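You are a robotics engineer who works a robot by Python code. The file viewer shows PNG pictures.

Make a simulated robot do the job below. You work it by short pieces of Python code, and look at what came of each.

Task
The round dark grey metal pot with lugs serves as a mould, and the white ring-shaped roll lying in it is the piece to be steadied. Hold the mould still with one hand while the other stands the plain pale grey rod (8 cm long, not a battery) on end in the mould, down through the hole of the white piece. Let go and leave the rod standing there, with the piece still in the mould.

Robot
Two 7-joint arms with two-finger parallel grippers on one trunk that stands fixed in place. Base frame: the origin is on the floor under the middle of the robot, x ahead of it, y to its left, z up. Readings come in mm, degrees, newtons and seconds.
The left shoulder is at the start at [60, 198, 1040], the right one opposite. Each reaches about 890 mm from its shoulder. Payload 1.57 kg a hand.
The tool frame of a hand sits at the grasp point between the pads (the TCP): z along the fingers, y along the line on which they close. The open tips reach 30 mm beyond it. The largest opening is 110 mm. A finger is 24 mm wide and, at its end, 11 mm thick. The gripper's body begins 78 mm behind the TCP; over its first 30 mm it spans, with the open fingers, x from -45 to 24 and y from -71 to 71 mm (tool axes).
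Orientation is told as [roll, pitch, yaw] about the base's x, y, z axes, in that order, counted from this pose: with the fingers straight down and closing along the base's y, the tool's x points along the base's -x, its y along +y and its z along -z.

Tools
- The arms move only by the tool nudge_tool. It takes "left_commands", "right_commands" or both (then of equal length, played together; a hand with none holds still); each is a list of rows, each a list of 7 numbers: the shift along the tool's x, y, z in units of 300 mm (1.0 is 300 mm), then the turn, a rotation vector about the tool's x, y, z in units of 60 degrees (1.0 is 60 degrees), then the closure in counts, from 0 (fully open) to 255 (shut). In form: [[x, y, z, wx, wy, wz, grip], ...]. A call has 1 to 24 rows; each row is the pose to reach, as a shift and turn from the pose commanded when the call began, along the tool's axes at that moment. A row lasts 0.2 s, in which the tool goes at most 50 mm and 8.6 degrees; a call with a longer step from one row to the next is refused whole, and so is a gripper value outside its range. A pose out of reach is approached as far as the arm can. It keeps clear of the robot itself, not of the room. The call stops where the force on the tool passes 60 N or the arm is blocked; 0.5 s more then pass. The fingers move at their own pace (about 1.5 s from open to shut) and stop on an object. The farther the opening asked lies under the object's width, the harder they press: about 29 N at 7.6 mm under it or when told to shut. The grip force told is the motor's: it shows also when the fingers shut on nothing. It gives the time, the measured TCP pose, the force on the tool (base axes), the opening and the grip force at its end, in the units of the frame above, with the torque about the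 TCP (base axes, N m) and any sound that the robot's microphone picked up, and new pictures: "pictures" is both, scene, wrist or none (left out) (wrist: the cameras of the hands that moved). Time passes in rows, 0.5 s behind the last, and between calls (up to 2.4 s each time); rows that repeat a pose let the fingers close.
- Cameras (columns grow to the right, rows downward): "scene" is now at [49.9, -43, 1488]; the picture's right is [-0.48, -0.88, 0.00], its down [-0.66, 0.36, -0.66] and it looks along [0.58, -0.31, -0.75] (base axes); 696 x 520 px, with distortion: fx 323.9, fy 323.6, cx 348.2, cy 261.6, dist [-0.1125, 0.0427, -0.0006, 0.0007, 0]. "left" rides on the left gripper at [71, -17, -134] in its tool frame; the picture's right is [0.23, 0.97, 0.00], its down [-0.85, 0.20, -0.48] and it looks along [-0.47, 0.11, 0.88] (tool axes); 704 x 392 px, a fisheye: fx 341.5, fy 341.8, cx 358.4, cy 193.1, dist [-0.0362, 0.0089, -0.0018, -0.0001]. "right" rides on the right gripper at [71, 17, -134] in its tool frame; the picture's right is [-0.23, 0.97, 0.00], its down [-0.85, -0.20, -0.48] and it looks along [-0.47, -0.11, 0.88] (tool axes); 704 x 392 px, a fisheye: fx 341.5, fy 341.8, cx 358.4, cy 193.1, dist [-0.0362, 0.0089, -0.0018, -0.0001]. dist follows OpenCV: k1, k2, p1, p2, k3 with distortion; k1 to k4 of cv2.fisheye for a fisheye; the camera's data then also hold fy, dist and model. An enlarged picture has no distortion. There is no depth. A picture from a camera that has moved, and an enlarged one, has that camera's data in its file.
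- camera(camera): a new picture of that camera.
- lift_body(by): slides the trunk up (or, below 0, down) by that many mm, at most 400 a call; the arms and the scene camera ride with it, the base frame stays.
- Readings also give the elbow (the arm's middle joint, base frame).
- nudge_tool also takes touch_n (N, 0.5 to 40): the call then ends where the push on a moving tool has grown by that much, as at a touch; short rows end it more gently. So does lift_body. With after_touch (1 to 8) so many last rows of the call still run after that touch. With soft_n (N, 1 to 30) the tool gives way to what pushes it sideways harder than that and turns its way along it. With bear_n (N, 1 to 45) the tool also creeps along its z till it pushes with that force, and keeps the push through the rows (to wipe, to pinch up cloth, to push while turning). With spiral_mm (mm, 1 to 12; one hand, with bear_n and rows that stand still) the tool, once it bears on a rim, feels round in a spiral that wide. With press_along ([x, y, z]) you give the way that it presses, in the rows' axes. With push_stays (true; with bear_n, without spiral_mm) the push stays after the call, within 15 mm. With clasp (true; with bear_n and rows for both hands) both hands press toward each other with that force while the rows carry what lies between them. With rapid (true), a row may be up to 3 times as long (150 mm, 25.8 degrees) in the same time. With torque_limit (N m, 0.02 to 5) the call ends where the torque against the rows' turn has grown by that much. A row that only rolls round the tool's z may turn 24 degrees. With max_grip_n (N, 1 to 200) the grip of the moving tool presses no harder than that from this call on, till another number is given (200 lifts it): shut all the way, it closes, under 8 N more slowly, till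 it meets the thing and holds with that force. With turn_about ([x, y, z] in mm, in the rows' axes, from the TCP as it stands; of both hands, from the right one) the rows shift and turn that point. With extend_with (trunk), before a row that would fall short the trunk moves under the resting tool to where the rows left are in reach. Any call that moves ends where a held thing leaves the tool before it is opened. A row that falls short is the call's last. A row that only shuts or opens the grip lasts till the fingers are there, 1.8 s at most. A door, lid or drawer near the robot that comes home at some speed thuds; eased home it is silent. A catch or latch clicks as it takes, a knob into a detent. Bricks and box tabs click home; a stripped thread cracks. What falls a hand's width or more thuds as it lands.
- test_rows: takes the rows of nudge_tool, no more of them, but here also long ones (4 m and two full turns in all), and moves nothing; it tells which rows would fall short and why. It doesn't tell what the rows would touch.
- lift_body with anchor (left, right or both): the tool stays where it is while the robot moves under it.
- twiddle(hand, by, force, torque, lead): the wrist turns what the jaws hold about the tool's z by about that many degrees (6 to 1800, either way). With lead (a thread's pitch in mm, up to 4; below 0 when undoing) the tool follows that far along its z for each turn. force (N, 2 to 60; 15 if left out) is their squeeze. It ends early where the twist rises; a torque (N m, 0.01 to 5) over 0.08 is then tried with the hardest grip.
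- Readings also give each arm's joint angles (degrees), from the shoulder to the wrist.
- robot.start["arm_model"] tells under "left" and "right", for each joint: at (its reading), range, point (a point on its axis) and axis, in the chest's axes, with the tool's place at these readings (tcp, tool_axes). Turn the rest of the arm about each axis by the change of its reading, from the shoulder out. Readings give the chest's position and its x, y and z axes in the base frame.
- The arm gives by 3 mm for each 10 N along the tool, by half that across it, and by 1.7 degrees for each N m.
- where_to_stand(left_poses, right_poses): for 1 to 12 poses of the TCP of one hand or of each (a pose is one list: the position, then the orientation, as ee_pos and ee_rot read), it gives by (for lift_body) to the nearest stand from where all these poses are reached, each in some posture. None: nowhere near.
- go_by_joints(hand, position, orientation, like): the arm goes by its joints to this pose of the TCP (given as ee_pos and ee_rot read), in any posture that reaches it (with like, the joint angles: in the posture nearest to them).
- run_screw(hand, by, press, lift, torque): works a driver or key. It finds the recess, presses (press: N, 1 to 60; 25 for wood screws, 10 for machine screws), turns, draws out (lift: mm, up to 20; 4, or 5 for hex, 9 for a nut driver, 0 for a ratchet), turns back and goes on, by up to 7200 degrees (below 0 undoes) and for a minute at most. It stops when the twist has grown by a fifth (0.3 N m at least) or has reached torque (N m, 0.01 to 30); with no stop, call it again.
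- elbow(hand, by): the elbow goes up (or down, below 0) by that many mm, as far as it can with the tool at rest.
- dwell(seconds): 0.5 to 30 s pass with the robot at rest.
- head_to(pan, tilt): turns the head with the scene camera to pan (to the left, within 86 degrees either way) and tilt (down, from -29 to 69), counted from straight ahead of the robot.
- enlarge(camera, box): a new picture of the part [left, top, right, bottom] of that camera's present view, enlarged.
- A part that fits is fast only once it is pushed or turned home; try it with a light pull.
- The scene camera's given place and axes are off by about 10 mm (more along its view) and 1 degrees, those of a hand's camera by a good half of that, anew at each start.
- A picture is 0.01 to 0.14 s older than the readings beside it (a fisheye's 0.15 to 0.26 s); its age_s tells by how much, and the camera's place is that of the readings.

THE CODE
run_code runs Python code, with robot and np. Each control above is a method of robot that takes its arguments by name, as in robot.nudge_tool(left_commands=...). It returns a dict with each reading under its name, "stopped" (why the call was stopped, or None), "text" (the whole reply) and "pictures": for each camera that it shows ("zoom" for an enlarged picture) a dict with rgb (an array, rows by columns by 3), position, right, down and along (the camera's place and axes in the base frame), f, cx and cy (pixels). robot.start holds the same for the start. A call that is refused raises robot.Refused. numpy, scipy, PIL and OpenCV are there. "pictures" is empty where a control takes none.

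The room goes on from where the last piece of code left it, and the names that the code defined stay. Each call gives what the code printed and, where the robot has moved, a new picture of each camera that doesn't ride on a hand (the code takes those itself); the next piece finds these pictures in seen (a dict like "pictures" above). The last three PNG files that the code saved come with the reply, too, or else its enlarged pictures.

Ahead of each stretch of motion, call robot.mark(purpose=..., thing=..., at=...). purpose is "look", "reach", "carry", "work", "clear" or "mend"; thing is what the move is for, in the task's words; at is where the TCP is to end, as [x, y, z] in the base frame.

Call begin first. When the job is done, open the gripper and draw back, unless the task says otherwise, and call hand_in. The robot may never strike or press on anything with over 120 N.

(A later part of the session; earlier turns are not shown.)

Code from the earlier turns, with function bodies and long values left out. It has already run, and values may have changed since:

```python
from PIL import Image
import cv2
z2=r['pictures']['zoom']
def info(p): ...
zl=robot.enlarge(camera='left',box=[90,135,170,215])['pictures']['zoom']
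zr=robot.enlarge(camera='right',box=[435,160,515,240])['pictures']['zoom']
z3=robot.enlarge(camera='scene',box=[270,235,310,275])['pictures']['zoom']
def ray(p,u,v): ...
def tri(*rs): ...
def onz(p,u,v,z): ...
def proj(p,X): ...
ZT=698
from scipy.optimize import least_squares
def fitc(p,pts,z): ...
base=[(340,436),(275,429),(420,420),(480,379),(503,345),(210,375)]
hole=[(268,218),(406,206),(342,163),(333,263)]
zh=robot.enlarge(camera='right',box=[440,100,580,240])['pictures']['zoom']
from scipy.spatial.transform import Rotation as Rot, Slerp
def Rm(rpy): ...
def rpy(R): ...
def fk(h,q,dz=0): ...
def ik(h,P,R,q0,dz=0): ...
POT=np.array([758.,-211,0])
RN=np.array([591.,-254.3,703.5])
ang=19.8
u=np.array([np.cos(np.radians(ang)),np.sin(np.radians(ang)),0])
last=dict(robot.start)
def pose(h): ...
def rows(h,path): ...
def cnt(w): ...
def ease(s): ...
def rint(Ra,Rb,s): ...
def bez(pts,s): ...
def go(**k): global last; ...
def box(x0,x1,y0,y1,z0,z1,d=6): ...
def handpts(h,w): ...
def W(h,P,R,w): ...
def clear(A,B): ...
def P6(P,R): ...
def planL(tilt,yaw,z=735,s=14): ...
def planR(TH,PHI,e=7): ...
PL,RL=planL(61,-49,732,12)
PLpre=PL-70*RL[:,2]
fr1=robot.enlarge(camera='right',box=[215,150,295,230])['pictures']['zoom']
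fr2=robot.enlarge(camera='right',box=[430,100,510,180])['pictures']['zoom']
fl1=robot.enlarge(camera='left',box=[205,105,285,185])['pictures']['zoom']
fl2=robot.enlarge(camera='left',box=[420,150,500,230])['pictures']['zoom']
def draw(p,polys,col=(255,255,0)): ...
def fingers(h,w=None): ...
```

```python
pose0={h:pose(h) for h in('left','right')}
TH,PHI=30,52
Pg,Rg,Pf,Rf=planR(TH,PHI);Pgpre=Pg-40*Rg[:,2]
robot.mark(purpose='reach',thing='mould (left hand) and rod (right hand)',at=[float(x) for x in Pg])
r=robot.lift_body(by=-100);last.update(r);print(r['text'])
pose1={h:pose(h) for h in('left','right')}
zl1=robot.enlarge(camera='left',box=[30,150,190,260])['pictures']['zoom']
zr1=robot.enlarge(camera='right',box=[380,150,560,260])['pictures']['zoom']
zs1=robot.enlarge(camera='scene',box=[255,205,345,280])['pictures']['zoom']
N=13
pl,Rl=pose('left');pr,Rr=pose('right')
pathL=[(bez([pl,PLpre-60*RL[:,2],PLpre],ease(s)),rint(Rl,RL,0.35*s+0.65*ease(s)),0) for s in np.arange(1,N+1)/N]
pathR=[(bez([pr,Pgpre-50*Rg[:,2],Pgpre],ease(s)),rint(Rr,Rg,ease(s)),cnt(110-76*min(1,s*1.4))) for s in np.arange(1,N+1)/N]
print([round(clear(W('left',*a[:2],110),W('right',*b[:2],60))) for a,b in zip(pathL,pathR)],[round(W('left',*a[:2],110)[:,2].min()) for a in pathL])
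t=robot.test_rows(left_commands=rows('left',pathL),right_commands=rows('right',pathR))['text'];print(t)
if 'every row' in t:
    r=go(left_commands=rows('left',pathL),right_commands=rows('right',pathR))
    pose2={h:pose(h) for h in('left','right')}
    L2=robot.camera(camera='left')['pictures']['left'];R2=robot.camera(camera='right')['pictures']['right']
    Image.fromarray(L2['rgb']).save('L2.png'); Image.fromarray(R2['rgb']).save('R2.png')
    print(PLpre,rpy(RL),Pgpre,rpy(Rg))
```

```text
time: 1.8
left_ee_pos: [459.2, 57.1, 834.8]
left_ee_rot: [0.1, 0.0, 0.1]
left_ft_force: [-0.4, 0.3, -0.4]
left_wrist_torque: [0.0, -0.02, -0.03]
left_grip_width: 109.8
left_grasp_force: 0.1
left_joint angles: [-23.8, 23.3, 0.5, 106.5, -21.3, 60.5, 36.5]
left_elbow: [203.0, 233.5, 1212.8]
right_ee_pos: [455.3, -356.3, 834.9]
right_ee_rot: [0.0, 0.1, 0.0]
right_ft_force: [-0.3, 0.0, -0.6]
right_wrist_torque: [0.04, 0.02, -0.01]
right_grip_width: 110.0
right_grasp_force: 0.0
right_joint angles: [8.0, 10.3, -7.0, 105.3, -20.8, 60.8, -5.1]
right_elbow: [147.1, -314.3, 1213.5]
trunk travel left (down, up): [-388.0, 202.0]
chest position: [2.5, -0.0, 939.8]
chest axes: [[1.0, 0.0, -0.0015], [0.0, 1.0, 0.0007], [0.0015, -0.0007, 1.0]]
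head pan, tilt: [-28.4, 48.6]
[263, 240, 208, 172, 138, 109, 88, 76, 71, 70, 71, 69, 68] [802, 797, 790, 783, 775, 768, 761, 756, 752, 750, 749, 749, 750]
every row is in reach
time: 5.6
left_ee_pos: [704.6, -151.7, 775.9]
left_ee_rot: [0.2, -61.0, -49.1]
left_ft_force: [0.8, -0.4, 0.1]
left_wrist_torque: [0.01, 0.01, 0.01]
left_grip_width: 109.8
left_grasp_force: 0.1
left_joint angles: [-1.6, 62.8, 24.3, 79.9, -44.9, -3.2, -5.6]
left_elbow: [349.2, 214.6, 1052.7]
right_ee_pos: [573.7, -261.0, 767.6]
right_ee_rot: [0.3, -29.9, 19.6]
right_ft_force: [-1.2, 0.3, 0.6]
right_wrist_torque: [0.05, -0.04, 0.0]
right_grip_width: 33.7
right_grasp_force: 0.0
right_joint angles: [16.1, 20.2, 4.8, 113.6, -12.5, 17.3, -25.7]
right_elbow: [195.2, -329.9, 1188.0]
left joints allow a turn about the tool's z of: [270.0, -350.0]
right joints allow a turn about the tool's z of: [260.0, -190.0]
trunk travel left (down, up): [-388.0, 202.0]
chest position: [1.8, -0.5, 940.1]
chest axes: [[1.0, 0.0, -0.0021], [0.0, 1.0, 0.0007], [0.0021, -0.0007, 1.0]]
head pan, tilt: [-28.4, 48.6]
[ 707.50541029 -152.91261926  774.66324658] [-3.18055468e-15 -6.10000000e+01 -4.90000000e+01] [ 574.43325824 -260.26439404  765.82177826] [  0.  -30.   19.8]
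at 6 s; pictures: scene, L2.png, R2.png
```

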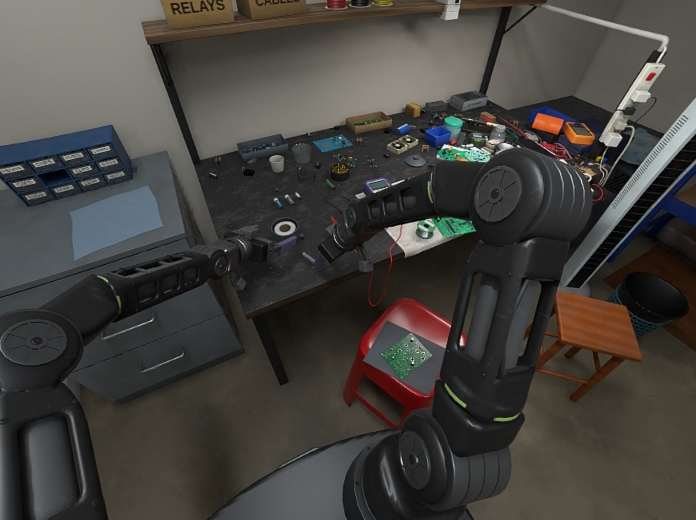

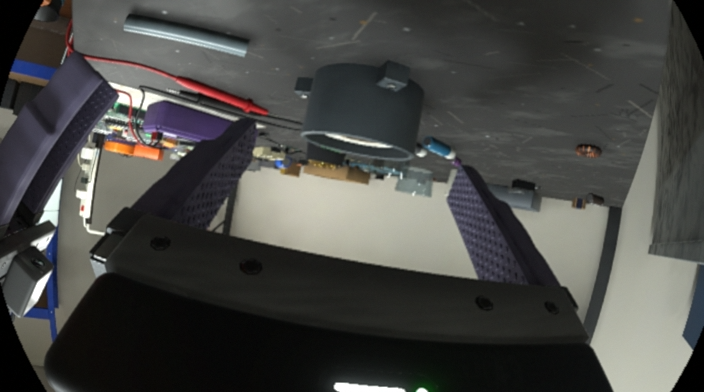

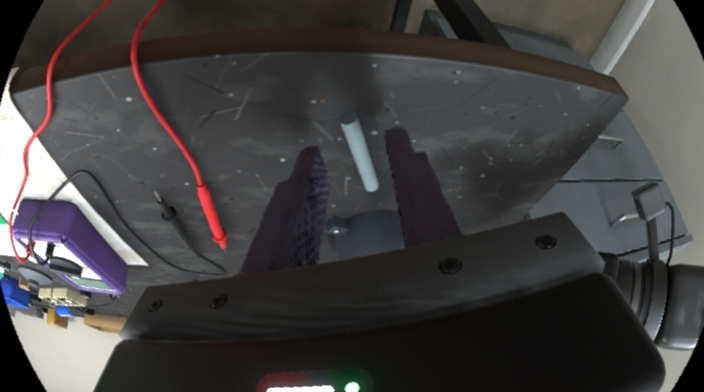

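```python
zr2=robot.enlarge(camera='right',box=[270,80,440,250])['pictures']['zoom']
zl2=robot.enlarge(camera='left',box=[285,35,435,185])['pictures']['zoom']
zl2b=robot.enlarge(camera='left',box=[55,0,265,130])['pictures']['zoom']
for p in (zr2,zl2,zl2b): print(info(p),p['rgb'].shape)
```

```text
{'position': array([ 449.3, -289. ,  848.7]), 'right': array([-0.1436,  0.9827,  0.1166]), 'down': array([ 0.5406, -0.0207,  0.8411]), 'along': array([ 0.829 ,  0.1837, -0.5282]), 'f': 1324.2, 'cx': 366.7, 'cy': 472.3, 'age_s': 0.204} (704, 704, 3)
{'position': array([592.9, -47.7, 778.7]), 'right': array([ 0.6623,  0.7228, -0.1975]), 'down': array([0.1473, 0.133 , 0.9801]), 'along': array([ 0.7346, -0.6782, -0.0184]), 'f': 1436.4, 'cx': 343.9, 'cy': 737.9, 'age_s': 0.183} (704, 704, 3)
{'position': array([592.9, -47.7, 778.7]), 'right': array([ 0.6623,  0.7228, -0.1975]), 'down': array([0.1473, 0.133 , 0.9801]), 'along': array([ 0.7346, -0.6782, -0.0184]), 'f': 529.1, 'cx': 854.7, 'cy': 674.5, 'age_s': 0.183} (704, 704, 3)
at 6 s; pictures: 062_zoom.png, 063_zoom.png, 064_zoom.png
```

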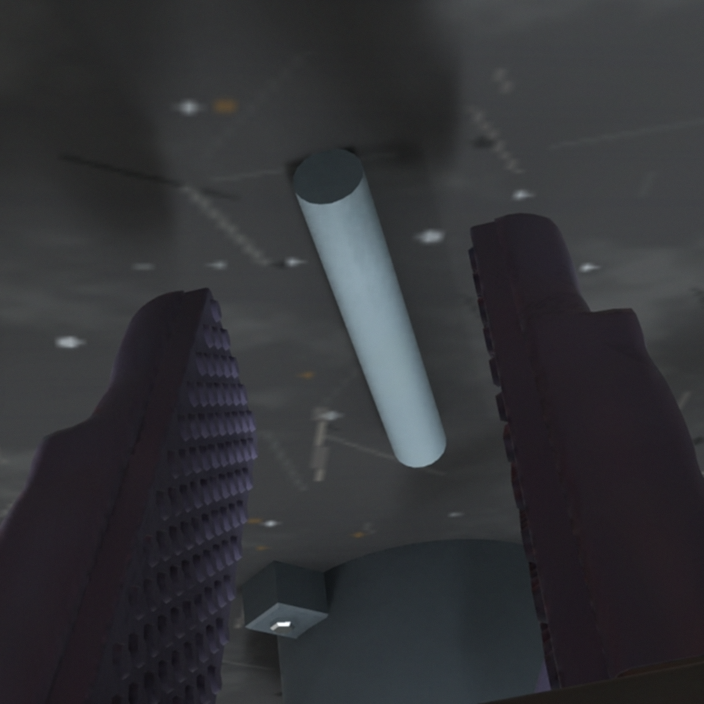

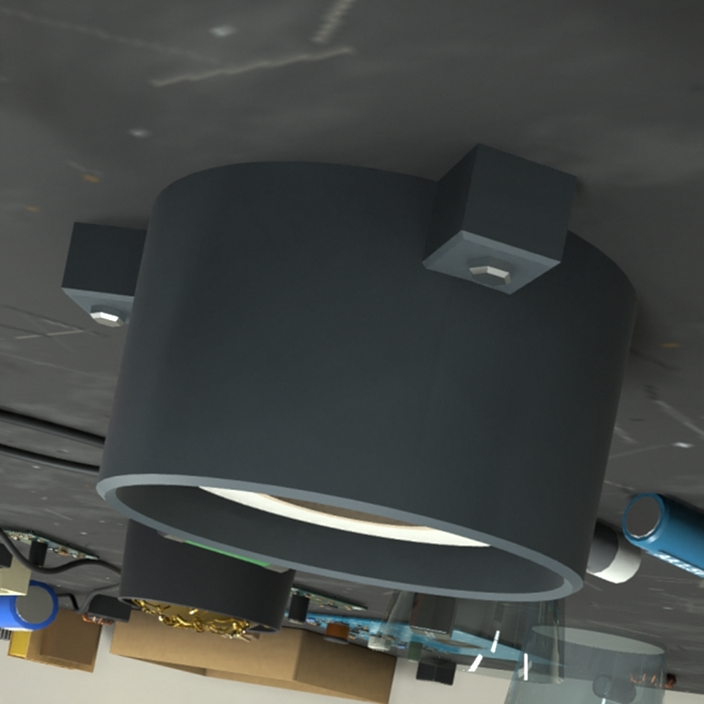

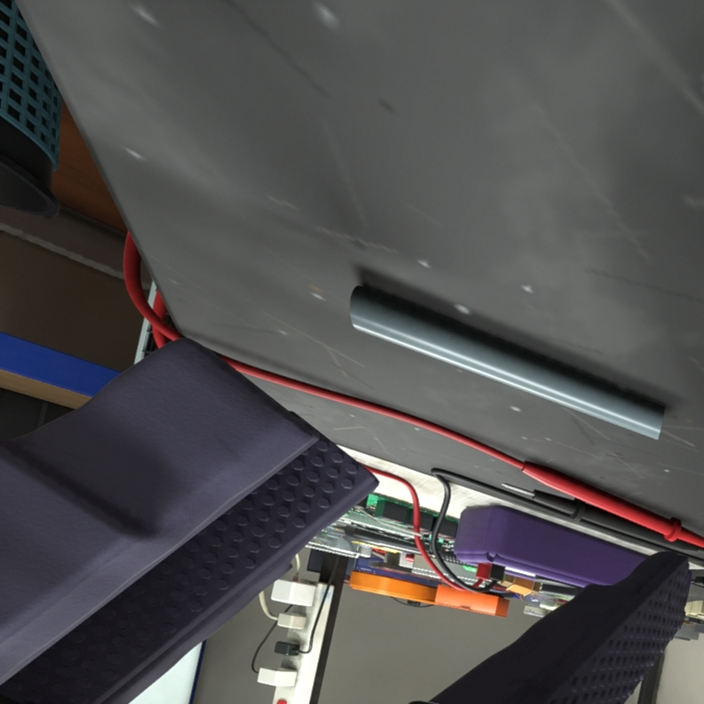

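```python
for n,p in (('zl1',zl1),('zr1',zr1),('zs1',zs1)): Image.fromarray(p['rgb']).save(n+'.png');print(p['rgb'].shape)
```

```text
(704, 704, 3)
(704, 704, 3)
(517, 696, 3)
at 6 s; pictures: zl1.png, zr1.png, zs1.png
```

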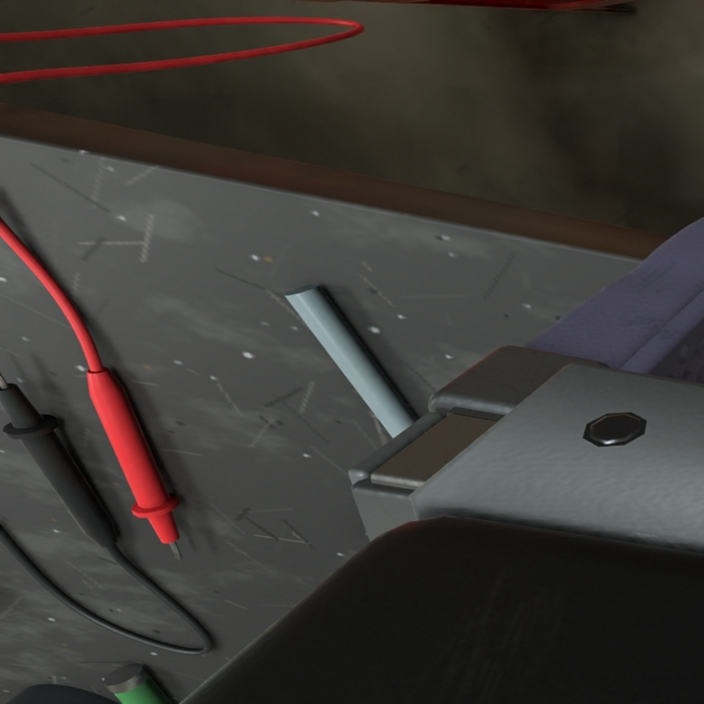

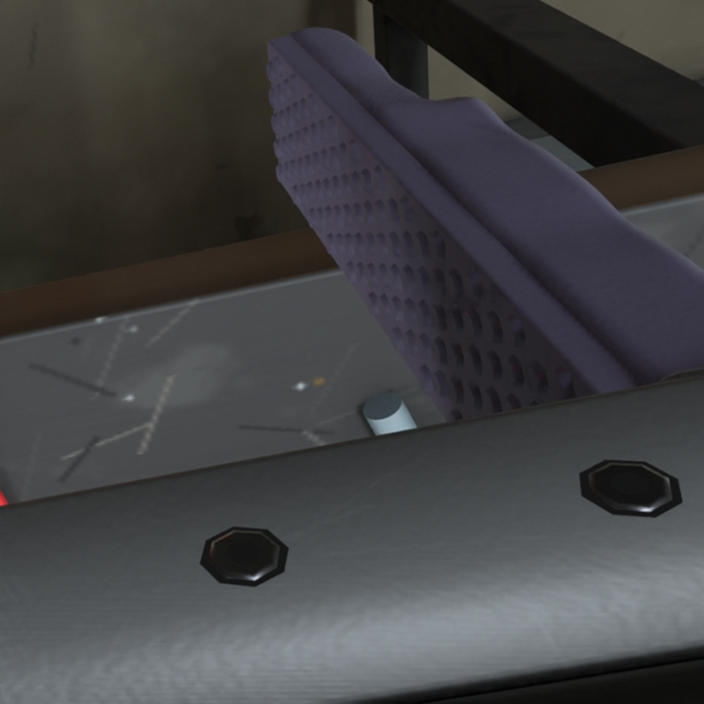

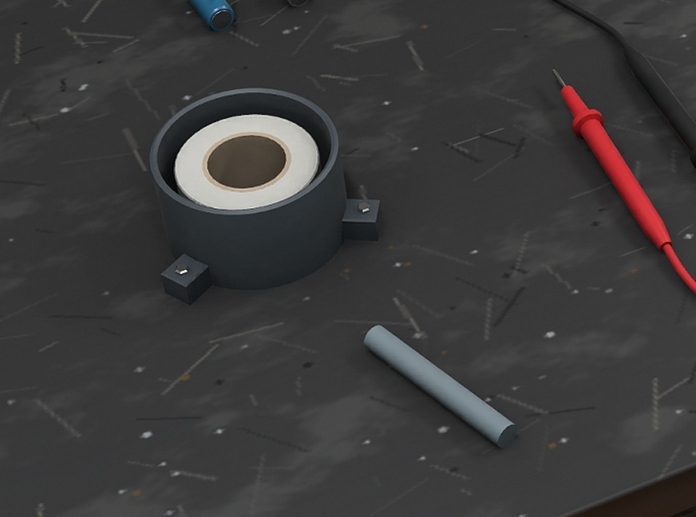

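```python
V={'zl':(zl,'left',0),'zr':(zr,'right',0),'z2':(z2,'scene',0),'z3':(z3,'scene',0),'zh':(zh,'right',0),'fr1':(fr1,'right',0),'fr2':(fr2,'right',0),'fl1':(fl1,'left',0),'fl2':(fl2,'left',0),
 'zl1':(zl1,'left',1),'zr1':(zr1,'right',1),'zs1':(zs1,'scene',1),'zr2':(zr2,'right',2),'zl2':(zl2,'left',2),'zl2b':(zl2b,'left',2)}
OB={'s1':dict(zl=(209,165),zr=(86,138),z2=(587,444),zr2=(188,107),zl1=(255,258),zr1=(300,386),zs1=(564,441),zl2b=(317,296)),
's2':dict(zl=(234,169),zr=(120,130),z2=(575,450),zr2=(225,105),zl1=(268,261),zr1=(319,381),zs1=(551,446),zl2b=(316,289)),
's3':dict(zl=(414,309),zr=(359,234),zr2=(430,236),zl1=(374,329),zl2b=(462,308),z2=(448,463),zs1=(423,458)),
's4':dict(zl=(171,360),zr=(6,450),z2=(572,333),zr2=(69,342),zl1=(248,355),zs1=(550,335)),
's5':dict(zl=(366,435),zr=(270,453),zr2=(306,375)),
's6':dict(zl=(469,283),zr2=(522,194),zl1=(404,315),zl2b=(424,263)),
's7':dict(zl=(549,363),zr2=(588,267),zl1=(452,357),zl2b=(528,289)),
's8':dict(zl=(397,485),zr=(312,512),zr2=(328,415),zl1=(381,430)),
'sa':dict(z3=(564,343),zr2=(275,561),zl2=(75,222)),
'sb':dict(z3=(238,463),zl2=(479,144),zs1=(190,305)),
'sc':dict(z3=(194,440),zl2=(577,176)),
'rn':dict(zl=(297,227),zr=(234,171),z2=(530,440),zr2=(328.5,176),zr1=(382,405),zs1=(508,436)),
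'a1':dict(z3=(563,314),zr2=(279,603),zl2=(62,288)),'a2':dict(z3=(568,273),zr2=(245,627)),'a3':dict(z3=(505,313),zr2=(328,614)),'ab':dict(z3=(541,287),zr2=(282,629),zl2=(107,321)),
'b1':dict(z3=(234,434),zl2=(463,231)),'b2':dict(z3=(191,410),zl2=(560,262)),'b3':dict(z3=(271,397),zl2=(423,264)),'b4':dict(z3=(229,374),zl2=(512,293))}
PO={0:pose0,1:pose1,2:pose2}
FO=[('fr1','right',110,-1,1,(344,134)),('fr1','right',110,-1,-1,(470,425)),('fr2','right',110,1,1,(224,189)),('zh','right',110,1,-1,(86,318)),('zr2','right',33.7,-1,1,(208,288)),('zr2','right',33.7,1,1,(471,228)),
('fl1','left',109.9,-1,1,(462,183)),('fl1','left',109.9,-1,-1,(436,503)),('fl2','left',109.9,1,1,(342,151)),('fl2','left',109.9,1,-1,(224,443)),('zl2b','right',33.7,-1,-1,(378,481)),('zl2b','right',33.7,1,-1,(319,436))]
cams=['left','right','scene'];names=list(OB)
def corr(p,c,w=np.zeros(6)):
    M=np.stack([p['right'],p['down'],p['along']],1);M2=M@Rot.from_rotvec(np.radians(c[3:]+w[3:])).as_matrix()
    q=dict(p);q['position']=p['position']+M@(c[:3]+w[:3]);q['right'],q['down'],q['along']=M2.T;return q
X0=np.array([tri(*[ray(V[v][0],*uv) for v,uv in OB[n].items()])[0] for n in names])
def unpack(x): return x[:18].reshape(3,6),x[18:72].reshape(3,3,6),x[72],x[73:76],x[76:].reshape(-1,3)
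def res(x):
    C,Wn,zt,fd,X=unpack(x);r=[]
    Q={v:corr(p,C[cams.index(c)],Wn[cams.index(c),k]) for v,(p,c,k) in V.items()}
    for n,Xi in zip(names,X):
        for v,uv in OB[n].items(): r+=list((proj(Q[v],Xi)[0]-uv)/1.5)
        if n[0]=='s': r.append((Xi[2]-zt)/0.1)
    for v,h,w,sy,sx,uv in FO:
        p,c,k=V[v];P,R=PO[k][h]
        q=corr(p,C[cams.index(c)]) if c==h else Q[v]
        r+=list((proj(q,P+R@[sx*(12+fd[0]),sy*(w/2+fd[1]),30+fd[2]])[0]-uv)/3)
    r+=list((C/np.array([[3,3,4,.5,.5,.5]]*2+[[6,6,10,1,1,1]])).ravel())+list((Wn/[.4,.4,.4,.07,.07,.07]).ravel())+list((fd-[0,.5,0])/[.5,.7,.4])
    return np.array(r)
sol=least_squares(res,np.r_[np.zeros(72),698,0,0,0,X0.ravel()],loss='soft_l1')
C,Wn,zt,fd,X=unpack(sol.x);sd=np.sqrt(np.diag(np.linalg.inv(sol.jac.T@sol.jac)))
print(C.round(2),zt,sd[72],fd,np.sqrt((sol.fun**2).mean()),np.abs(sol.fun).max())
for n,Xi in zip(names,X): print(n,Xi.round(1))
print(Wn[:,2].round(2))
Q={v:corr(p,C[cams.index(c)],Wn[cams.index(c),k]) for v,(p,c,k) in V.items()}
def circ(c,r,z,n=720): a=np.linspace(0,2*np.pi,n);return np.stack([c[0]+r*np.cos(a),c[1]+r*np.sin(a),np.full(n,z)],1)
RIM={'zl2':[(97,487),(583,583),(200,474),(350,492),(500,535),(500,601),(350,583),(200,544)],'z3':[(170,215),(499,188),(345,79),(320,315)]}
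BASE={'zl2':[(200,171),(300,162),(400,171),(600,251)],'zr2':[(400,546),(460,539),(520,543),(350,560)],'z3':base}
def rp(q):
    r=[]
    for D,z in((RIM,q[3]),(BASE,zt)):
        for v,pts in D.items():
            c=proj(Q[v],circ(q[:2],q[2],z)).astype(np.float32)
            r+=[cv2.pointPolygonTest(c,(float(a),float(b)),True) for a,b in pts]
    return r
s2=least_squares(rp,[758,-211,39.5,744],diff_step=1e-4);print('pot',s2.x.round(1),np.round(s2.fun,1))
rn=X[names.index('rn')]
for v,uv in [('zr2',(419.5,448)),('zr',(432,525)),('z2',(398,337)),('zl2b',(661,421))]:
    B=onz(Q[v],*uv,rn[2]);print(v,B.round(1),np.linalg.norm(B-rn).round(1),np.degrees(np.arctan2(*(B-rn)[[1,0]])).round(1))
o,d1=ray(Q['zr2'],294,180);_,d2=ray(Q['zr2'],363,172);print('diam',np.arccos(d1@d2)*np.linalg.norm(rn-o))
```

```text
[[ 3.25  2.08 -2.07  0.08 -0.32  0.19]
 [ 2.84  1.48 -2.22 -0.42 -0.36  0.29]
 [ 0.31 -2.65  4.47  0.06 -0.2  -1.04]] 700.1683638530344 0.6413540788184579 [-0.08268254  1.55442967  0.28776915] 2.1733500909851378 19.885920117730393
s1 [ 585.2 -275.8  700.2]
s2 [ 584.9 -270.4  700.2]
s3 [ 612.7 -234.4  700.2]
s4 [ 640.9 -295.7  700.2]
s5 [ 652.1 -251.9  700.2]
s6 [ 602.6 -220.5  700.2]
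s7 [ 620.8 -203.9  700.2]
s8 [ 665.8 -245.9  700.2]
sa [ 726.5 -252.   700.2]
sb [ 726.6 -165.7  700.2]
sc [ 738.3 -158.5  700.2]
rn [ 593.8 -254.5  705.2]
a1 [ 726.4 -252.2  711.5]
a2 [ 739.  -259.1  711.3]
a3 [ 733.  -239.6  711.8]
ab [ 735.4 -250.6  713.9]
b1 [ 727.  -166.   711.2]
b2 [ 739.1 -159.3  711.1]
b3 [ 733.6 -178.1  711.7]
b4 [ 745.3 -171.4  711.8]
[[-0.69  0.24 -0.27 -0.03 -0.05 -0.  ]
 [ 0.37 -0.37  0.27  0.06  0.02  0.03]
 [ 0.    0.    0.   -0.    0.    0.  ]]
pot [ 759.3 -208.6   40.   745.1] [ 0.6  1.4 -2.  -6.6 -2.7 -4.3 -6.5 -4.2  1.3 -1.7  0.2  0.6 -0.2  0.7
 -1.7  1.1 -0.2 -0.2 -1.2 -0.6  0.7 -2.6  0.8  2.2  3.   1.2]
zr2 [ 671.  -226.9  705.2] 82.0 19.7
zr [ 669.5 -227.4  705.2] 80.4 19.7
z2 [ 668.6 -227.8  705.2] 79.4 19.7
zl2b [ 668.3 -226.2  705.2] 79.7 20.9
diam 10.680453907744345
at 6 s; pictures: none, as the robot has not moved
```

```python
for n,Xi in zip(names,X):
    for v,uv in OB[n].items():
        e=proj(Q[v],Xi)[0]-uv
        if np.abs(e).max()>3: print(n,v,e.round(1))
for v,h,w,sy,sx,uv in FO:
    p,c,k=V[v];P,R=PO[k][h];q=corr(p,C[cams.index(c)]) if c==h else Q[v]
    print(v,h,sy,sx,(proj(q,P+R@[sx*(12+fd[0]),sy*(w/2+fd[1]),30+fd[2]])[0]-uv).round(1))
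Image.fromarray(draw(Q['zl2b'],fingers('right'))).save('a.png')
```

```text
s3 z2 [ 18.4 -29.8]
s3 zs1 [ 20.  -27.7]
s8 zl1 [ -3.9 -13.6]
fr1 right -1 1 [0.4 3. ]
fr1 right -1 -1 [0.2 1.3]
fr2 right 1 1 [-0.2 -1.3]
zh right 1 -1 [3.1 3.8]
zr2 right -1 1 [-8.6 -5.5]
zr2 right 1 1 [-0.2 -7.7]
fl1 left -1 1 [-0.   3.4]
fl1 left -1 -1 [ 2.1 -0.2]
fl2 left 1 1 [-0.  -0.7]
fl2 left 1 -1 [-0.1 -1.8]
zl2b right -1 -1 [-7.3 -3.4]
zl2b right 1 -1 [-2.9  3.6]
at 6 s; pictures: a.png
```

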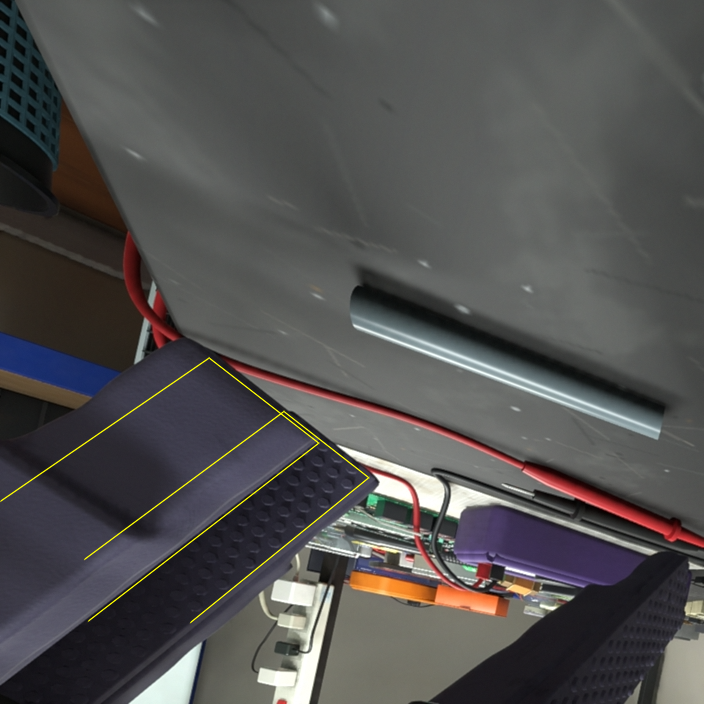

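```python
for n,v in(('s3','z2'),('s3','zs1'),('s8','zl1')): OB[n].pop(v,None)
FO=[f for f in FO if f[0]!='zl2b']
def res(x):
    C,Wn,zt,fd,X=unpack(x);r=[]
    Q={v:corr(p,C[cams.index(c)],Wn[cams.index(c),k]) for v,(p,c,k) in V.items()}
    for n,Xi in zip(names,X):
        for v,uv in OB[n].items(): r+=list((proj(Q[v],Xi)[0]-uv)/1.5)
        if n[0]=='s': r.append((Xi[2]-zt)/0.1)
        if n=='rn': r.append((Xi[2]-zt-5.35)/0.2)
    for v,h,w,sy,sx,uv in FO:
        p,c,k=V[v];P,R=PO[k][h]
        r+=list((proj(corr(p,C[cams.index(c)]),P+R@[sx*(12+fd[0]),sy*(w/2+fd[1]),30+fd[2]])[0]-uv)/3)
    r+=list((C/np.array([[3,3,4,.5,.5,.5]]*2+[[6,6,10,1,1,1]])).ravel())+list((Wn/[.8,.8,.8,.1,.1,.1]).ravel())+list((fd-[0,1,0])/[.5,.7,.4])
    return np.array(r)
sol=least_squares(res,sol.x,loss='soft_l1')
C,Wn,zt,fd,X=unpack(sol.x);sd=np.sqrt(np.diag(np.linalg.inv(sol.jac.T@sol.jac)))
print(C.round(2),zt,sd[72],fd,np.sqrt((sol.fun**2).mean()),np.abs(sol.fun).max());print(Wn[:,2].round(2))
Q={v:corr(p,C[cams.index(c)],Wn[cams.index(c),k]) for v,(p,c,k) in V.items()}
s2=least_squares(rp,[758,-211,39.5,744],diff_step=1e-4);print('pot',s2.x.round(1),np.round(s2.fun,1))
rn=X[names.index('rn')];print('rn',rn)
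def tohand(v,Xw):
    a=Q[v];b=corr(V[v][0],C[cams.index(V[v][1])])
    Ma=np.stack([a['right'],a['down'],a['along']],1);Mb=np.stack([b['right'],b['down'],b['along']],1)
    return Mb@np.linalg.inv(Ma)@(Xw-a['position'])+b['position']
RN=tohand('zr2',rn);ZT=RN[2]-5.35;potL=tohand('zl2',np.r_[s2.x[:2],zt]);print('rod for right',RN,'pot for left',potL)
POT=np.r_[s2.x[:2],0];ZRIM=s2.x[3]
PL=potL+[0,0,34]-18*RL[:,2]
c=RN+6*u;c[2]=ZT+1.0;Pg=c-Rg@[12,0,30]
def fg(P,R,w): return [np.array([[12,s*w/2,-10],[12,s*w/2,30],[-12,s*w/2,30],[-12,s*w/2,-10]])@R.T+P for s in(-1,1)]
a=draw(corr(zr2,C[1]),fg(Pg,Rg,11));b=draw(corr(zl2,C[0]),fg(PL,RL,80)+[circ(potL,40,potL[2]),circ(potL,40,potL[2]+ZRIM-zt)])
Image.fromarray(np.hstack([a,b])).save('a.png');print(PL,Pg)
```

```text
[[ 3.24  2.   -1.24  0.04 -0.31  0.14]
 [ 2.52  1.4  -1.52 -0.47 -0.27  0.28]
 [-2.42 -2.19  3.37  0.11 -0.06 -1.13]] 699.8413926642147 0.83740116550416 [-0.15211424  1.23066048 -0.02704147] 0.4751370041345084 2.4497382493266664
[[-0.13  0.02 -0.67 -0.01 -0.01  0.02]
 [ 0.31 -0.49  0.95  0.04 -0.    0.04]
 [ 0.    0.   -0.    0.    0.    0.  ]]
pot [ 760.1 -208.3   40.   744.7] [ 0.7  1.6 -2.  -6.6 -2.8 -4.1 -6.4 -4.2  0.9 -1.4 -0.1  0.5 -0.1  0.8
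 -1.6  1.2 -0.2 -0.1 -0.8 -0.8  0.5 -2.8  0.7  2.1  2.8  1.3]
rn [ 594.48548447 -254.52088594  705.10997622]
rod for right [ 594.12419124 -255.03026874  706.10507916] pot for left [ 760.63731413 -208.67594835  699.74956094]
[ 750.30887533 -196.79443866  742.47613411] [ 595.4341841  -254.55864229  733.73584127]
at 6 s; pictures: a.png
```

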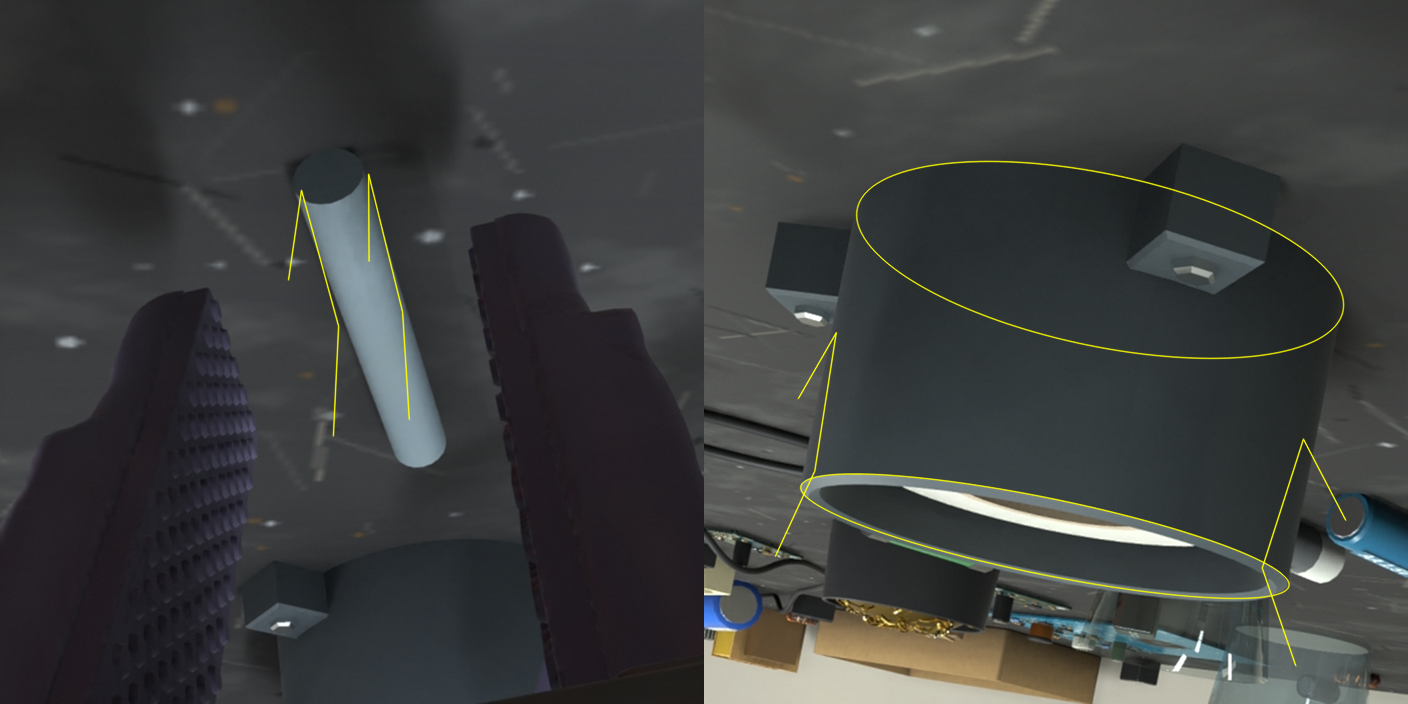

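```python
PL=potL+[0,0,33]-18*RL[:,2]
robot.mark(purpose='reach',thing='mould (left hand) and rod (right hand)',at=[float(x) for x in Pg])
N=9
pl,Rl=pose('left');pr,Rr=pose('right')
S=np.arange(1,N+1)/N
pathL=[(pl+(PL-pl)*ease(s),rint(Rl,RL,s),cnt(110-12*max(0,2*s-1))) for s in S]
pathR=[(pr+(Pg-pr)*ease(s),rint(Rr,Rg,s),cnt(34-10*s)) for s in S]
r=go(left_commands=rows('left',pathL),right_commands=rows('right',pathR))
pose3={h:pose(h) for h in('left','right')}
zr3=robot.enlarge(camera='right',box=[290,100,420,230])['pictures']['zoom']
zl3=robot.enlarge(camera='left',box=[230,60,490,260])['pictures']['zoom']
L3=robot.camera(camera='left')['pictures']['left']
Image.fromarray(zr3['rgb']).save('a.png');Image.fromarray(zl3['rgb']).save('b.png');Image.fromarray(L3['rgb']).save('c.png')
print(PL,Pg)
```

```text
time: 7.9
left_ee_pos: [749.8, -196.4, 740.7]
left_ee_rot: [-0.3, -61.2, -48.9]
left_ft_force: [-0.4, 0.6, -0.7]
left_wrist_torque: [0.01, -0.01, 0.0]
left_grip_width: 98.3
left_grasp_force: 0.1
left_joint angles: [-1.2, 82.1, 37.9, 55.6, -50.0, 8.2, -15.0]
left_elbow: [368.6, 177.4, 965.3]
right_ee_pos: [597.2, -254.6, 731.3]
right_ee_rot: [-0.1, -30.3, 19.9]
right_ft_force: [-0.2, -0.6, -0.1]
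right_wrist_torque: [-0.02, -0.03, 0.01]
right_grip_width: 23.4
right_grasp_force: 0.1
right_joint angles: [14.3, 27.5, 2.8, 109.6, -14.1, 13.6, -24.3]
right_elbow: [229.1, -324.7, 1167.2]
left joints allow a turn about the tool's z of: [170.0, -280.0]
right joints allow a turn about the tool's z of: [260.0, -190.0]
trunk travel left (down, up): [-388.0, 202.0]
chest position: [2.1, -0.6, 940.1]
chest axes: [[1.0, 0.0, -0.0024], [0.0, 1.0, 0.0009], [0.0024, -0.0009, 1.0]]
head pan, tilt: [-28.4, 48.6]
[ 750.30887533 -196.79443866  741.47613411] [ 595.4341841  -254.55864229  733.73584127]
at 8 s; pictures: scene, a.png, b.png, c.png
```

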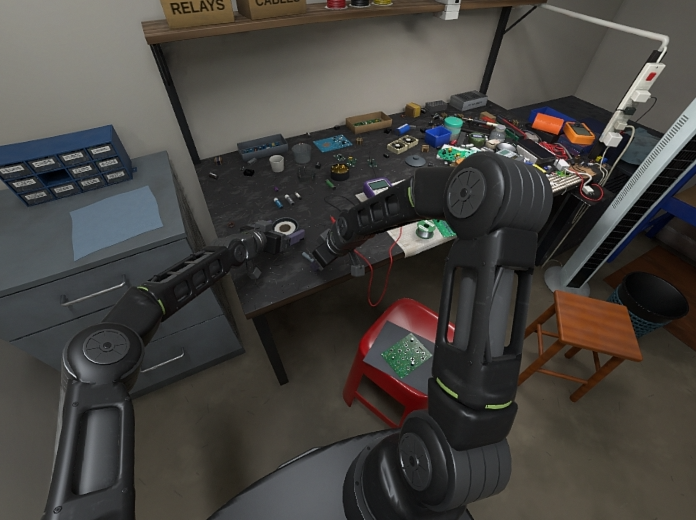

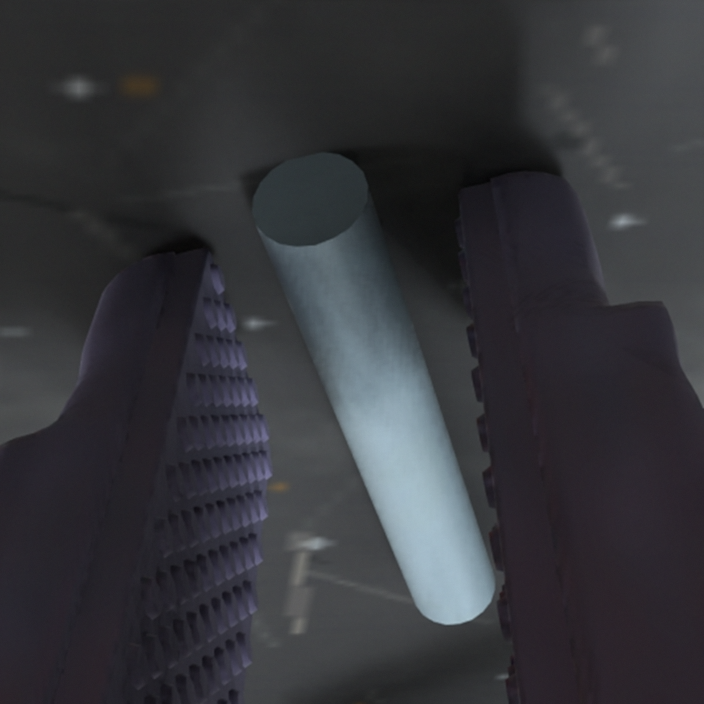

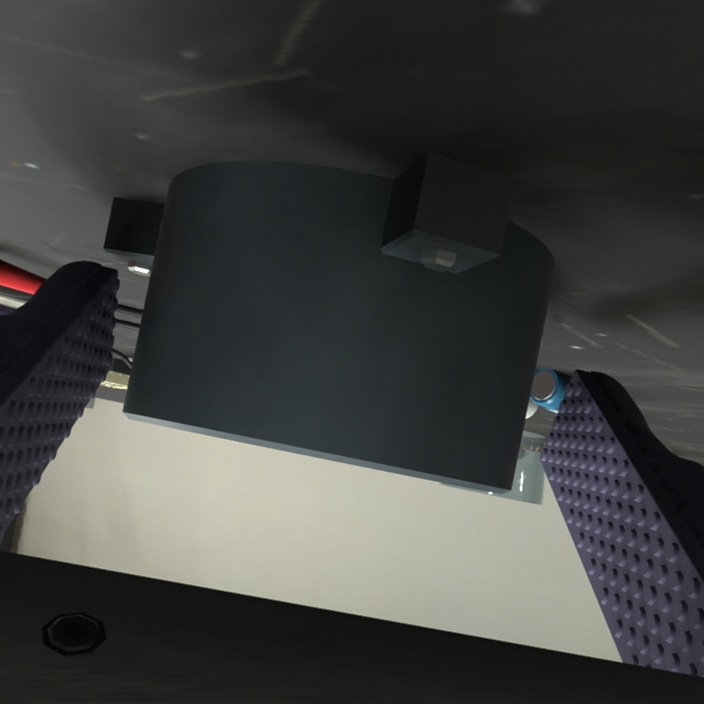

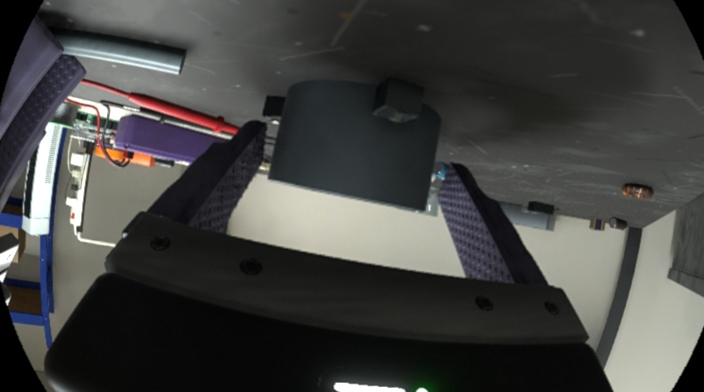

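```python
def pnp(p,ci,obs,h):
    f=lambda w:np.r_[np.concatenate([(proj(corr(p,C[ci],w),X[names.index(n)])[0]-uv)/1.5 for n,uv in obs.items()]),w/[2,2,2,.15,.15,.15]]
    s=least_squares(f,np.zeros(6));a=corr(p,C[ci],s.x);b=corr(p,C[ci])
    Ma=np.stack([a['right'],a['down'],a['along']],1);Mb=np.stack([b['right'],b['down'],b['along']],1);T=Ma@np.linalg.inv(Mb)
    P,R=pose(h);print(s.x.round(2),np.abs(s.fun).max());return T@(P-b['position'])+a['position'],T@R,a
Pt,Rt,q=pnp(zr3,1,dict(s1=(79,88),s2=(139,85),s5=(279,487),s6=(624,221),s8=(315,543),rn=(310.5,199)),'right')
print('right true',Pt,'corner',Pt+Rt@[12,0,30],'rod near end in tool',Rt.T@(rn-Pt),'far',Rt.T@(rn+80*u-Pt))
Pl,Rl_,ql=pnp(zl3,0,dict(sa=(114,198),a1=(104,248),sb=(429,152),b1=(414,229),b2=(500,254),b3=(380,252),b4=(456,274)),'left')
print('left true',Pl,'corner',Pl+Rl_@[12,-40,30],'pot in tool',Rl_.T@(POT+[0,0,733]-Pl))
```

```text
[ 1.24 -0.78 -1.23  0.04 -0.18  0.08] 1.242136176524961
right true [ 595.5778379  -254.06825079  731.27294884] corner [ 600.05681959 -252.52736814  699.31102729] rod near end in tool [ 1.41929096e+01 -1.31880286e-02  2.20104625e+01] far [-54.92762142   0.18470934  62.28838988]
[-0.85 -0.32 -1.09  0.02 -0.06 -0.03] 1.0788782951684464
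left true [ 748.26744888 -196.42843957  740.56042728] corner [ 731.31012163 -238.13202639  715.71570495] pot in tool [-1.43220246  1.18128708 18.29004473]
at 8 s; pictures: none, as the robot has not moved
```

```python
robot.mark(purpose='reach',thing='mould (left hand grips it) and rod (right hand grips it)',at=[float(x) for x in pose('right')[0]])
pl,Rl=pose('left');pr,Rr=pose('right')
pathL=[(pl+0.9*Rl[:,1],Rl,cnt(92)),(pl+0.9*Rl[:,1],Rl,255)]
pathR=[(pr+[0,0,0.5],Rr,cnt(20)),(pr+[0,0,0.5],Rr,255)]
r=go(left_commands=rows('left',pathL),right_commands=rows('right',pathR),max_grip_n=20)
zr4=robot.enlarge(camera='right',box=[290,100,420,230])['pictures']['zoom']
zl4=robot.enlarge(camera='left',box=[230,60,490,260])['pictures']['zoom']
zs4=robot.enlarge(camera='scene',box=[235,195,355,285])['pictures']['zoom']
```

```text
time: 9.6
left_ee_pos: [753.1, -196.8, 741.8]
left_ee_rot: [-0.4, -60.9, -48.9]
left_ft_force: [-0.7, 0.4, 2.5]
left_wrist_torque: [0.12, 0.02, -0.02]
left_grip_width: 79.7
left_grasp_force: 17.3
left_joint angles: [-1.2, 82.4, 38.4, 55.1, -50.0, 8.8, -15.4]
left_elbow: [368.2, 173.6, 965.1]
right_ee_pos: [596.9, -255.2, 733.4]
right_ee_rot: [-0.3, -30.4, 19.8]
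right_ft_force: [0.2, 0.2, -0.2]
right_wrist_torque: [-0.02, 0.0, -0.03]
right_grip_width: 11.2
right_grasp_force: 18.7
right_joint angles: [14.5, 27.4, 2.9, 109.7, -14.1, 13.3, -24.4]
right_elbow: [227.2, -324.3, 1170.2]
left joints allow a turn about the tool's z of: [170.0, -280.0]
right joints allow a turn about the tool's z of: [260.0, -190.0]
trunk travel left (down, up): [-388.0, 202.0]
chest position: [2.0, -0.6, 940.1]
chest axes: [[1.0, 0.0, -0.0023], [0.0, 1.0, 0.0009], [0.0023, -0.0009, 1.0]]
head pan, tilt: [-28.4, 48.6]
at 10 s; pictures: scene, 071_zoom.png, 072_zoom.png, 073_zoom.png
```

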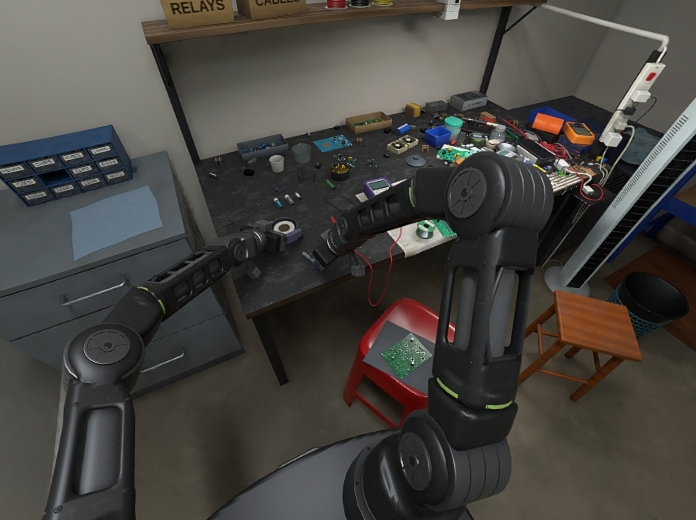

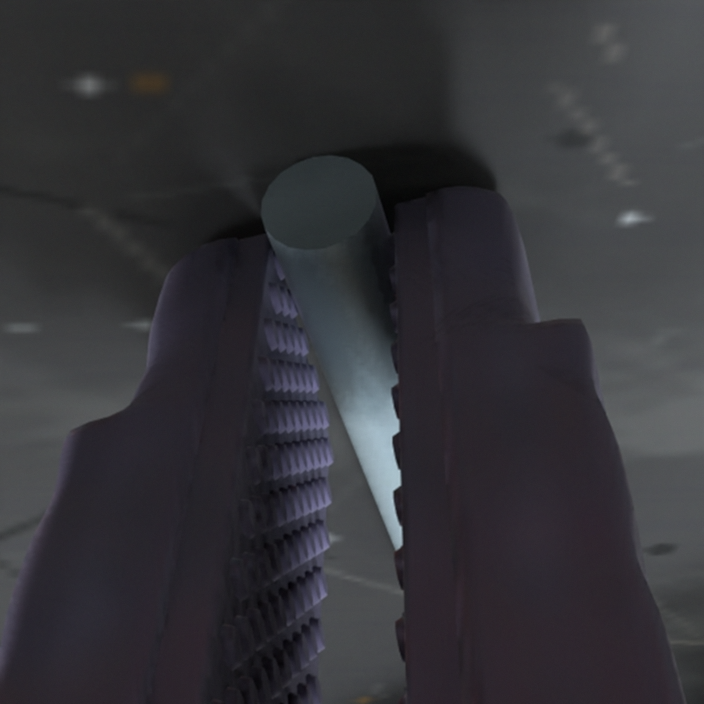

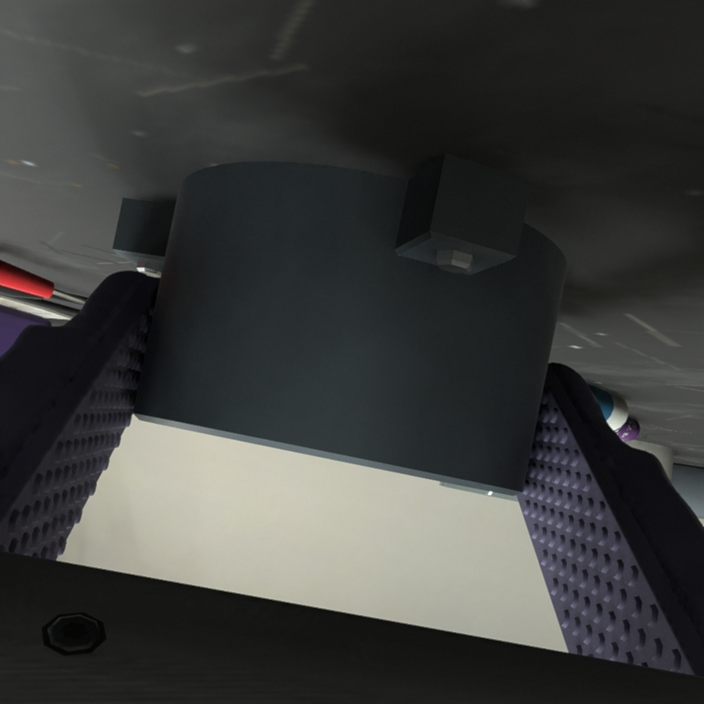

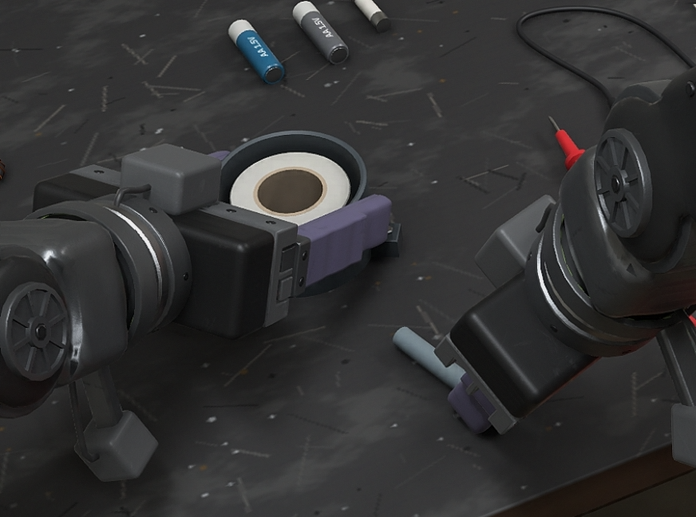

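```python
pose4={h:pose(h) for h in('left','right')}
Pt,Rt,q=pnp(zr4,1,dict(s1=(89,85),s2=(149,82),s6=(632,218)),'right')
o,d=ray(q,319.5,202);rn4=o+d*(zt+5.5-o[2])/d[2];print(Pt,rn4,rn)
rod_top_t=Rt.T@(rn4-Pt);rod_dir_t=Rt.T@u;print(rod_top_t,rod_dir_t)
rod_top_t[1]=0;rod_dir_t[1]=0;rod_dir_t/=np.linalg.norm(rod_dir_t);rod_bot_t=rod_top_t+80*rod_dir_t
qs=corr(zs4,C[2])
for z in(736,738,740): print(z,'hole now',fitc(qs,[(257,193),(323,187),(291,169),(288,212)],z),'before',fitc(Q['zs1'],[(207,164),(286,159),(248,135),(245,188)],z),fitc(Q['z3'],hole,z))
HOLE=np.array([761.3,-206.8,0])
tf=np.degrees(np.arctan2(-rod_dir_t[0],rod_dir_t[2]));Rf=Rm([0,tf,PHI-180]);print(tf,Rf@rod_dir_t)
Ph=HOLE+[0,0,758]-Rf@rod_bot_t
pr,Rr=pose('right');G0=pr+Rr@rod_top_t;G1=Ph+Rf@rod_top_t
stp=np.array([0,1.2,3.8,6.8]+[8.4]*15+[7.8,6,4,2.2,.7]);sr=np.cumsum(stp)/stp.sum()
tot=np.degrees(Rot.from_matrix(Rf@Rr.T).magnitude());print('turn',tot,tot/stp.sum()*8.4)
S=np.arange(1,25)/24;pathR=[];LP=W('left',*pose('left'),80)
qq=np.array(last['right_joint angles'])
for s,k in zip(S,sr):
    R=rint(Rr,Rf,k);G=bez([G0,G0+[0,0,110],[660,-310,850],G1+[-25,-60,10],G1],0.35*s+0.65*ease(s));P=G-R@rod_top_t;pathR.append((P,R,255))
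    rod=np.array([P+R@(rod_top_t+t*rod_dir_t) for t in np.linspace(0,80,17)]);HP=W('right',P,R,11)
    qq,e=ik('right',P,R,qq,-100)
    print(G.round(),rod[-1].round(),'hand',round(clear(LP,HP)),'rod',round(clear(LP,rod)-5.5),'low',round(HP[:,2].min()),qq.round(),round(e,1))
print(robot.test_rows(right_commands=rows('right',pathR))['text'])
```

```text
[ 1.42 -0.25 -0.55  0.02  0.03 -0.02] 0.7116067216906998
[ 596.06346245 -253.81273704  733.58779449] [ 595.13488302 -254.50453356  705.34139266] [ 594.48548447 -254.52088594  705.10997622]
[15.24264399 -0.2113577  23.80792392] [-0.8626595   0.00194397  0.50578129]
736 hole now (array([ 765.7, -207.6,   16.8]), np.float64(0.27)) before (array([ 762.6, -209.2,   16.9]), np.float64(0.02)) (array([ 762.2, -208.8,   17. ]), np.float64(0.03))
738 hole now (array([ 763.5, -207. ,   16.7]), np.float64(0.26)) before (array([ 760.5, -208.7,   16.8]), np.float64(0.02)) (array([ 760.3, -208.4,   16.9]), np.float64(0.03))
740 hole now (array([ 761.3, -206.5,   16.7]), np.float64(0.26)) before (array([ 758.3, -208.2,   16.8]), np.float64(0.02)) (array([ 758.5, -208. ,   16.9]), np.float64(0.03))
59.61670508417378 [-7.77366068e-17 -5.45414333e-17 -1.00000000e+00]
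turn 157.4606128019337 8.344915757326454
[ 596. -256.  713.] [ 671. -229.  713.] hand 66 rod 33 low 709 [ 14.  27.   3. 109. -14.  15. -24.] 0.0
[ 597. -256.  723.] [ 672. -230.  723.] hand 62 rod 27 low 719 [ 14.  26.   4. 108. -13.  17. -24.] 0.0
[ 598. -257.  734.] [ 675. -235.  733.] hand 58 rod 24 low 729 [ 15.  25.   4. 106. -11.  20. -23.] 0.0
[ 600. -259.  747.] [ 678. -242.  743.] hand 56 rod 25 low 740 [ 16.  25.   5. 103.  -7.  26. -20.] 0.0
[ 603. -261.  760.] [ 683. -252.  752.] hand 55 rod 28 low 751 [ 16.  26.   5.  99.  -3.  32. -16.] 0.0
[ 608. -264.  773.] [ 687. -262.  761.] hand 54 rod 32 low 762 [ 17.  27.   5.  94.   0.  38. -12.] 0.0
[ 615. -267.  786.] [ 692. -272.  769.] hand 54 rod 38 low 773 [17. 28.  5. 89.  3. 43. -7.] 0.0
[ 622. -270.  797.] [ 698. -281.  775.] hand 55 rod 45 low 783 [18. 30.  4. 84.  6. 49. -2.] 0.0
[ 631. -272.  808.] [ 704. -289.  780.] hand 53 rod 51 low 792 [18. 33.  4. 78.  9. 54.  4.] 0.0
[ 642. -275.  817.] [ 711. -296.  783.] hand 52 rod 56 low 800 [19. 35.  3. 72. 12. 58. 10.] 0.0
[ 653. -276.  825.] [ 718. -300.  784.] hand 55 rod 59 low 805 [19. 38.  3. 66. 15. 63. 16.] 0.0
[ 665. -276.  831.] [ 725. -303.  785.] hand 61 rod 60 low 808 [20. 41.  3. 60. 17. 66. 23.] 0.0
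[ 678. -274.  836.] [ 731. -303.  784.] hand 67 rod 59 low 811 [20. 45.  2. 55. 20. 69. 30.] 0.0
[ 690. -271.  839.] [ 737. -300.  781.] hand 67 rod 56 low 812 [21. 48.  2. 51. 23. 71. 37.] 0.0
[ 702. -267.  841.] [ 743. -295.  779.] hand 63 rod 51 low 813 [21. 50.  2. 48. 25. 72. 44.] 0.0
[ 714. -261.  843.] [ 747. -288.  775.] hand 59 rod 45 low 813 [21. 52.  3. 46. 28. 71. 51.] 0.0
[ 724. -254.  843.] [ 751. -278.  772.] hand 57 rod 38 low 813 [21. 52.  3. 46. 31. 70. 57.] 0.0
[ 733. -247.  843.] [ 753. -266.  768.] hand 55 rod 31 low 813 [21. 52.  3. 48. 33. 67. 63.] 0.0
[ 741. -239.  842.] [ 755. -254.  765.] hand 53 rod 25 low 813 [21. 52.  3. 51. 36. 64. 68.] 0.0
[ 747. -231.  842.] [ 756. -241.  763.] hand 50 rod 21 low 813 [21. 51.  4. 55. 39. 60. 73.] 0.0
[ 753. -223.  841.] [ 757. -229.  761.] hand 47 rod 23 low 813 [21. 50.  4. 58. 42. 57. 76.] 0.0
[ 757. -217.  840.] [ 758. -219.  760.] hand 44 rod 27 low 812 [21. 50.  4. 60. 44. 54. 79.] 0.0
[ 759. -211.  839.] [ 760. -212.  759.] hand 41 rod 31 low 812 [20. 49.  5. 61. 44. 53. 80.] 0.0
[ 761. -207.  838.] [ 761. -207.  758.] hand 39 rod 35 low 811 [20. 50.  5. 62. 45. 52. 80.] 0.0
every row is in reach
at 10 s; pictures: scene
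```

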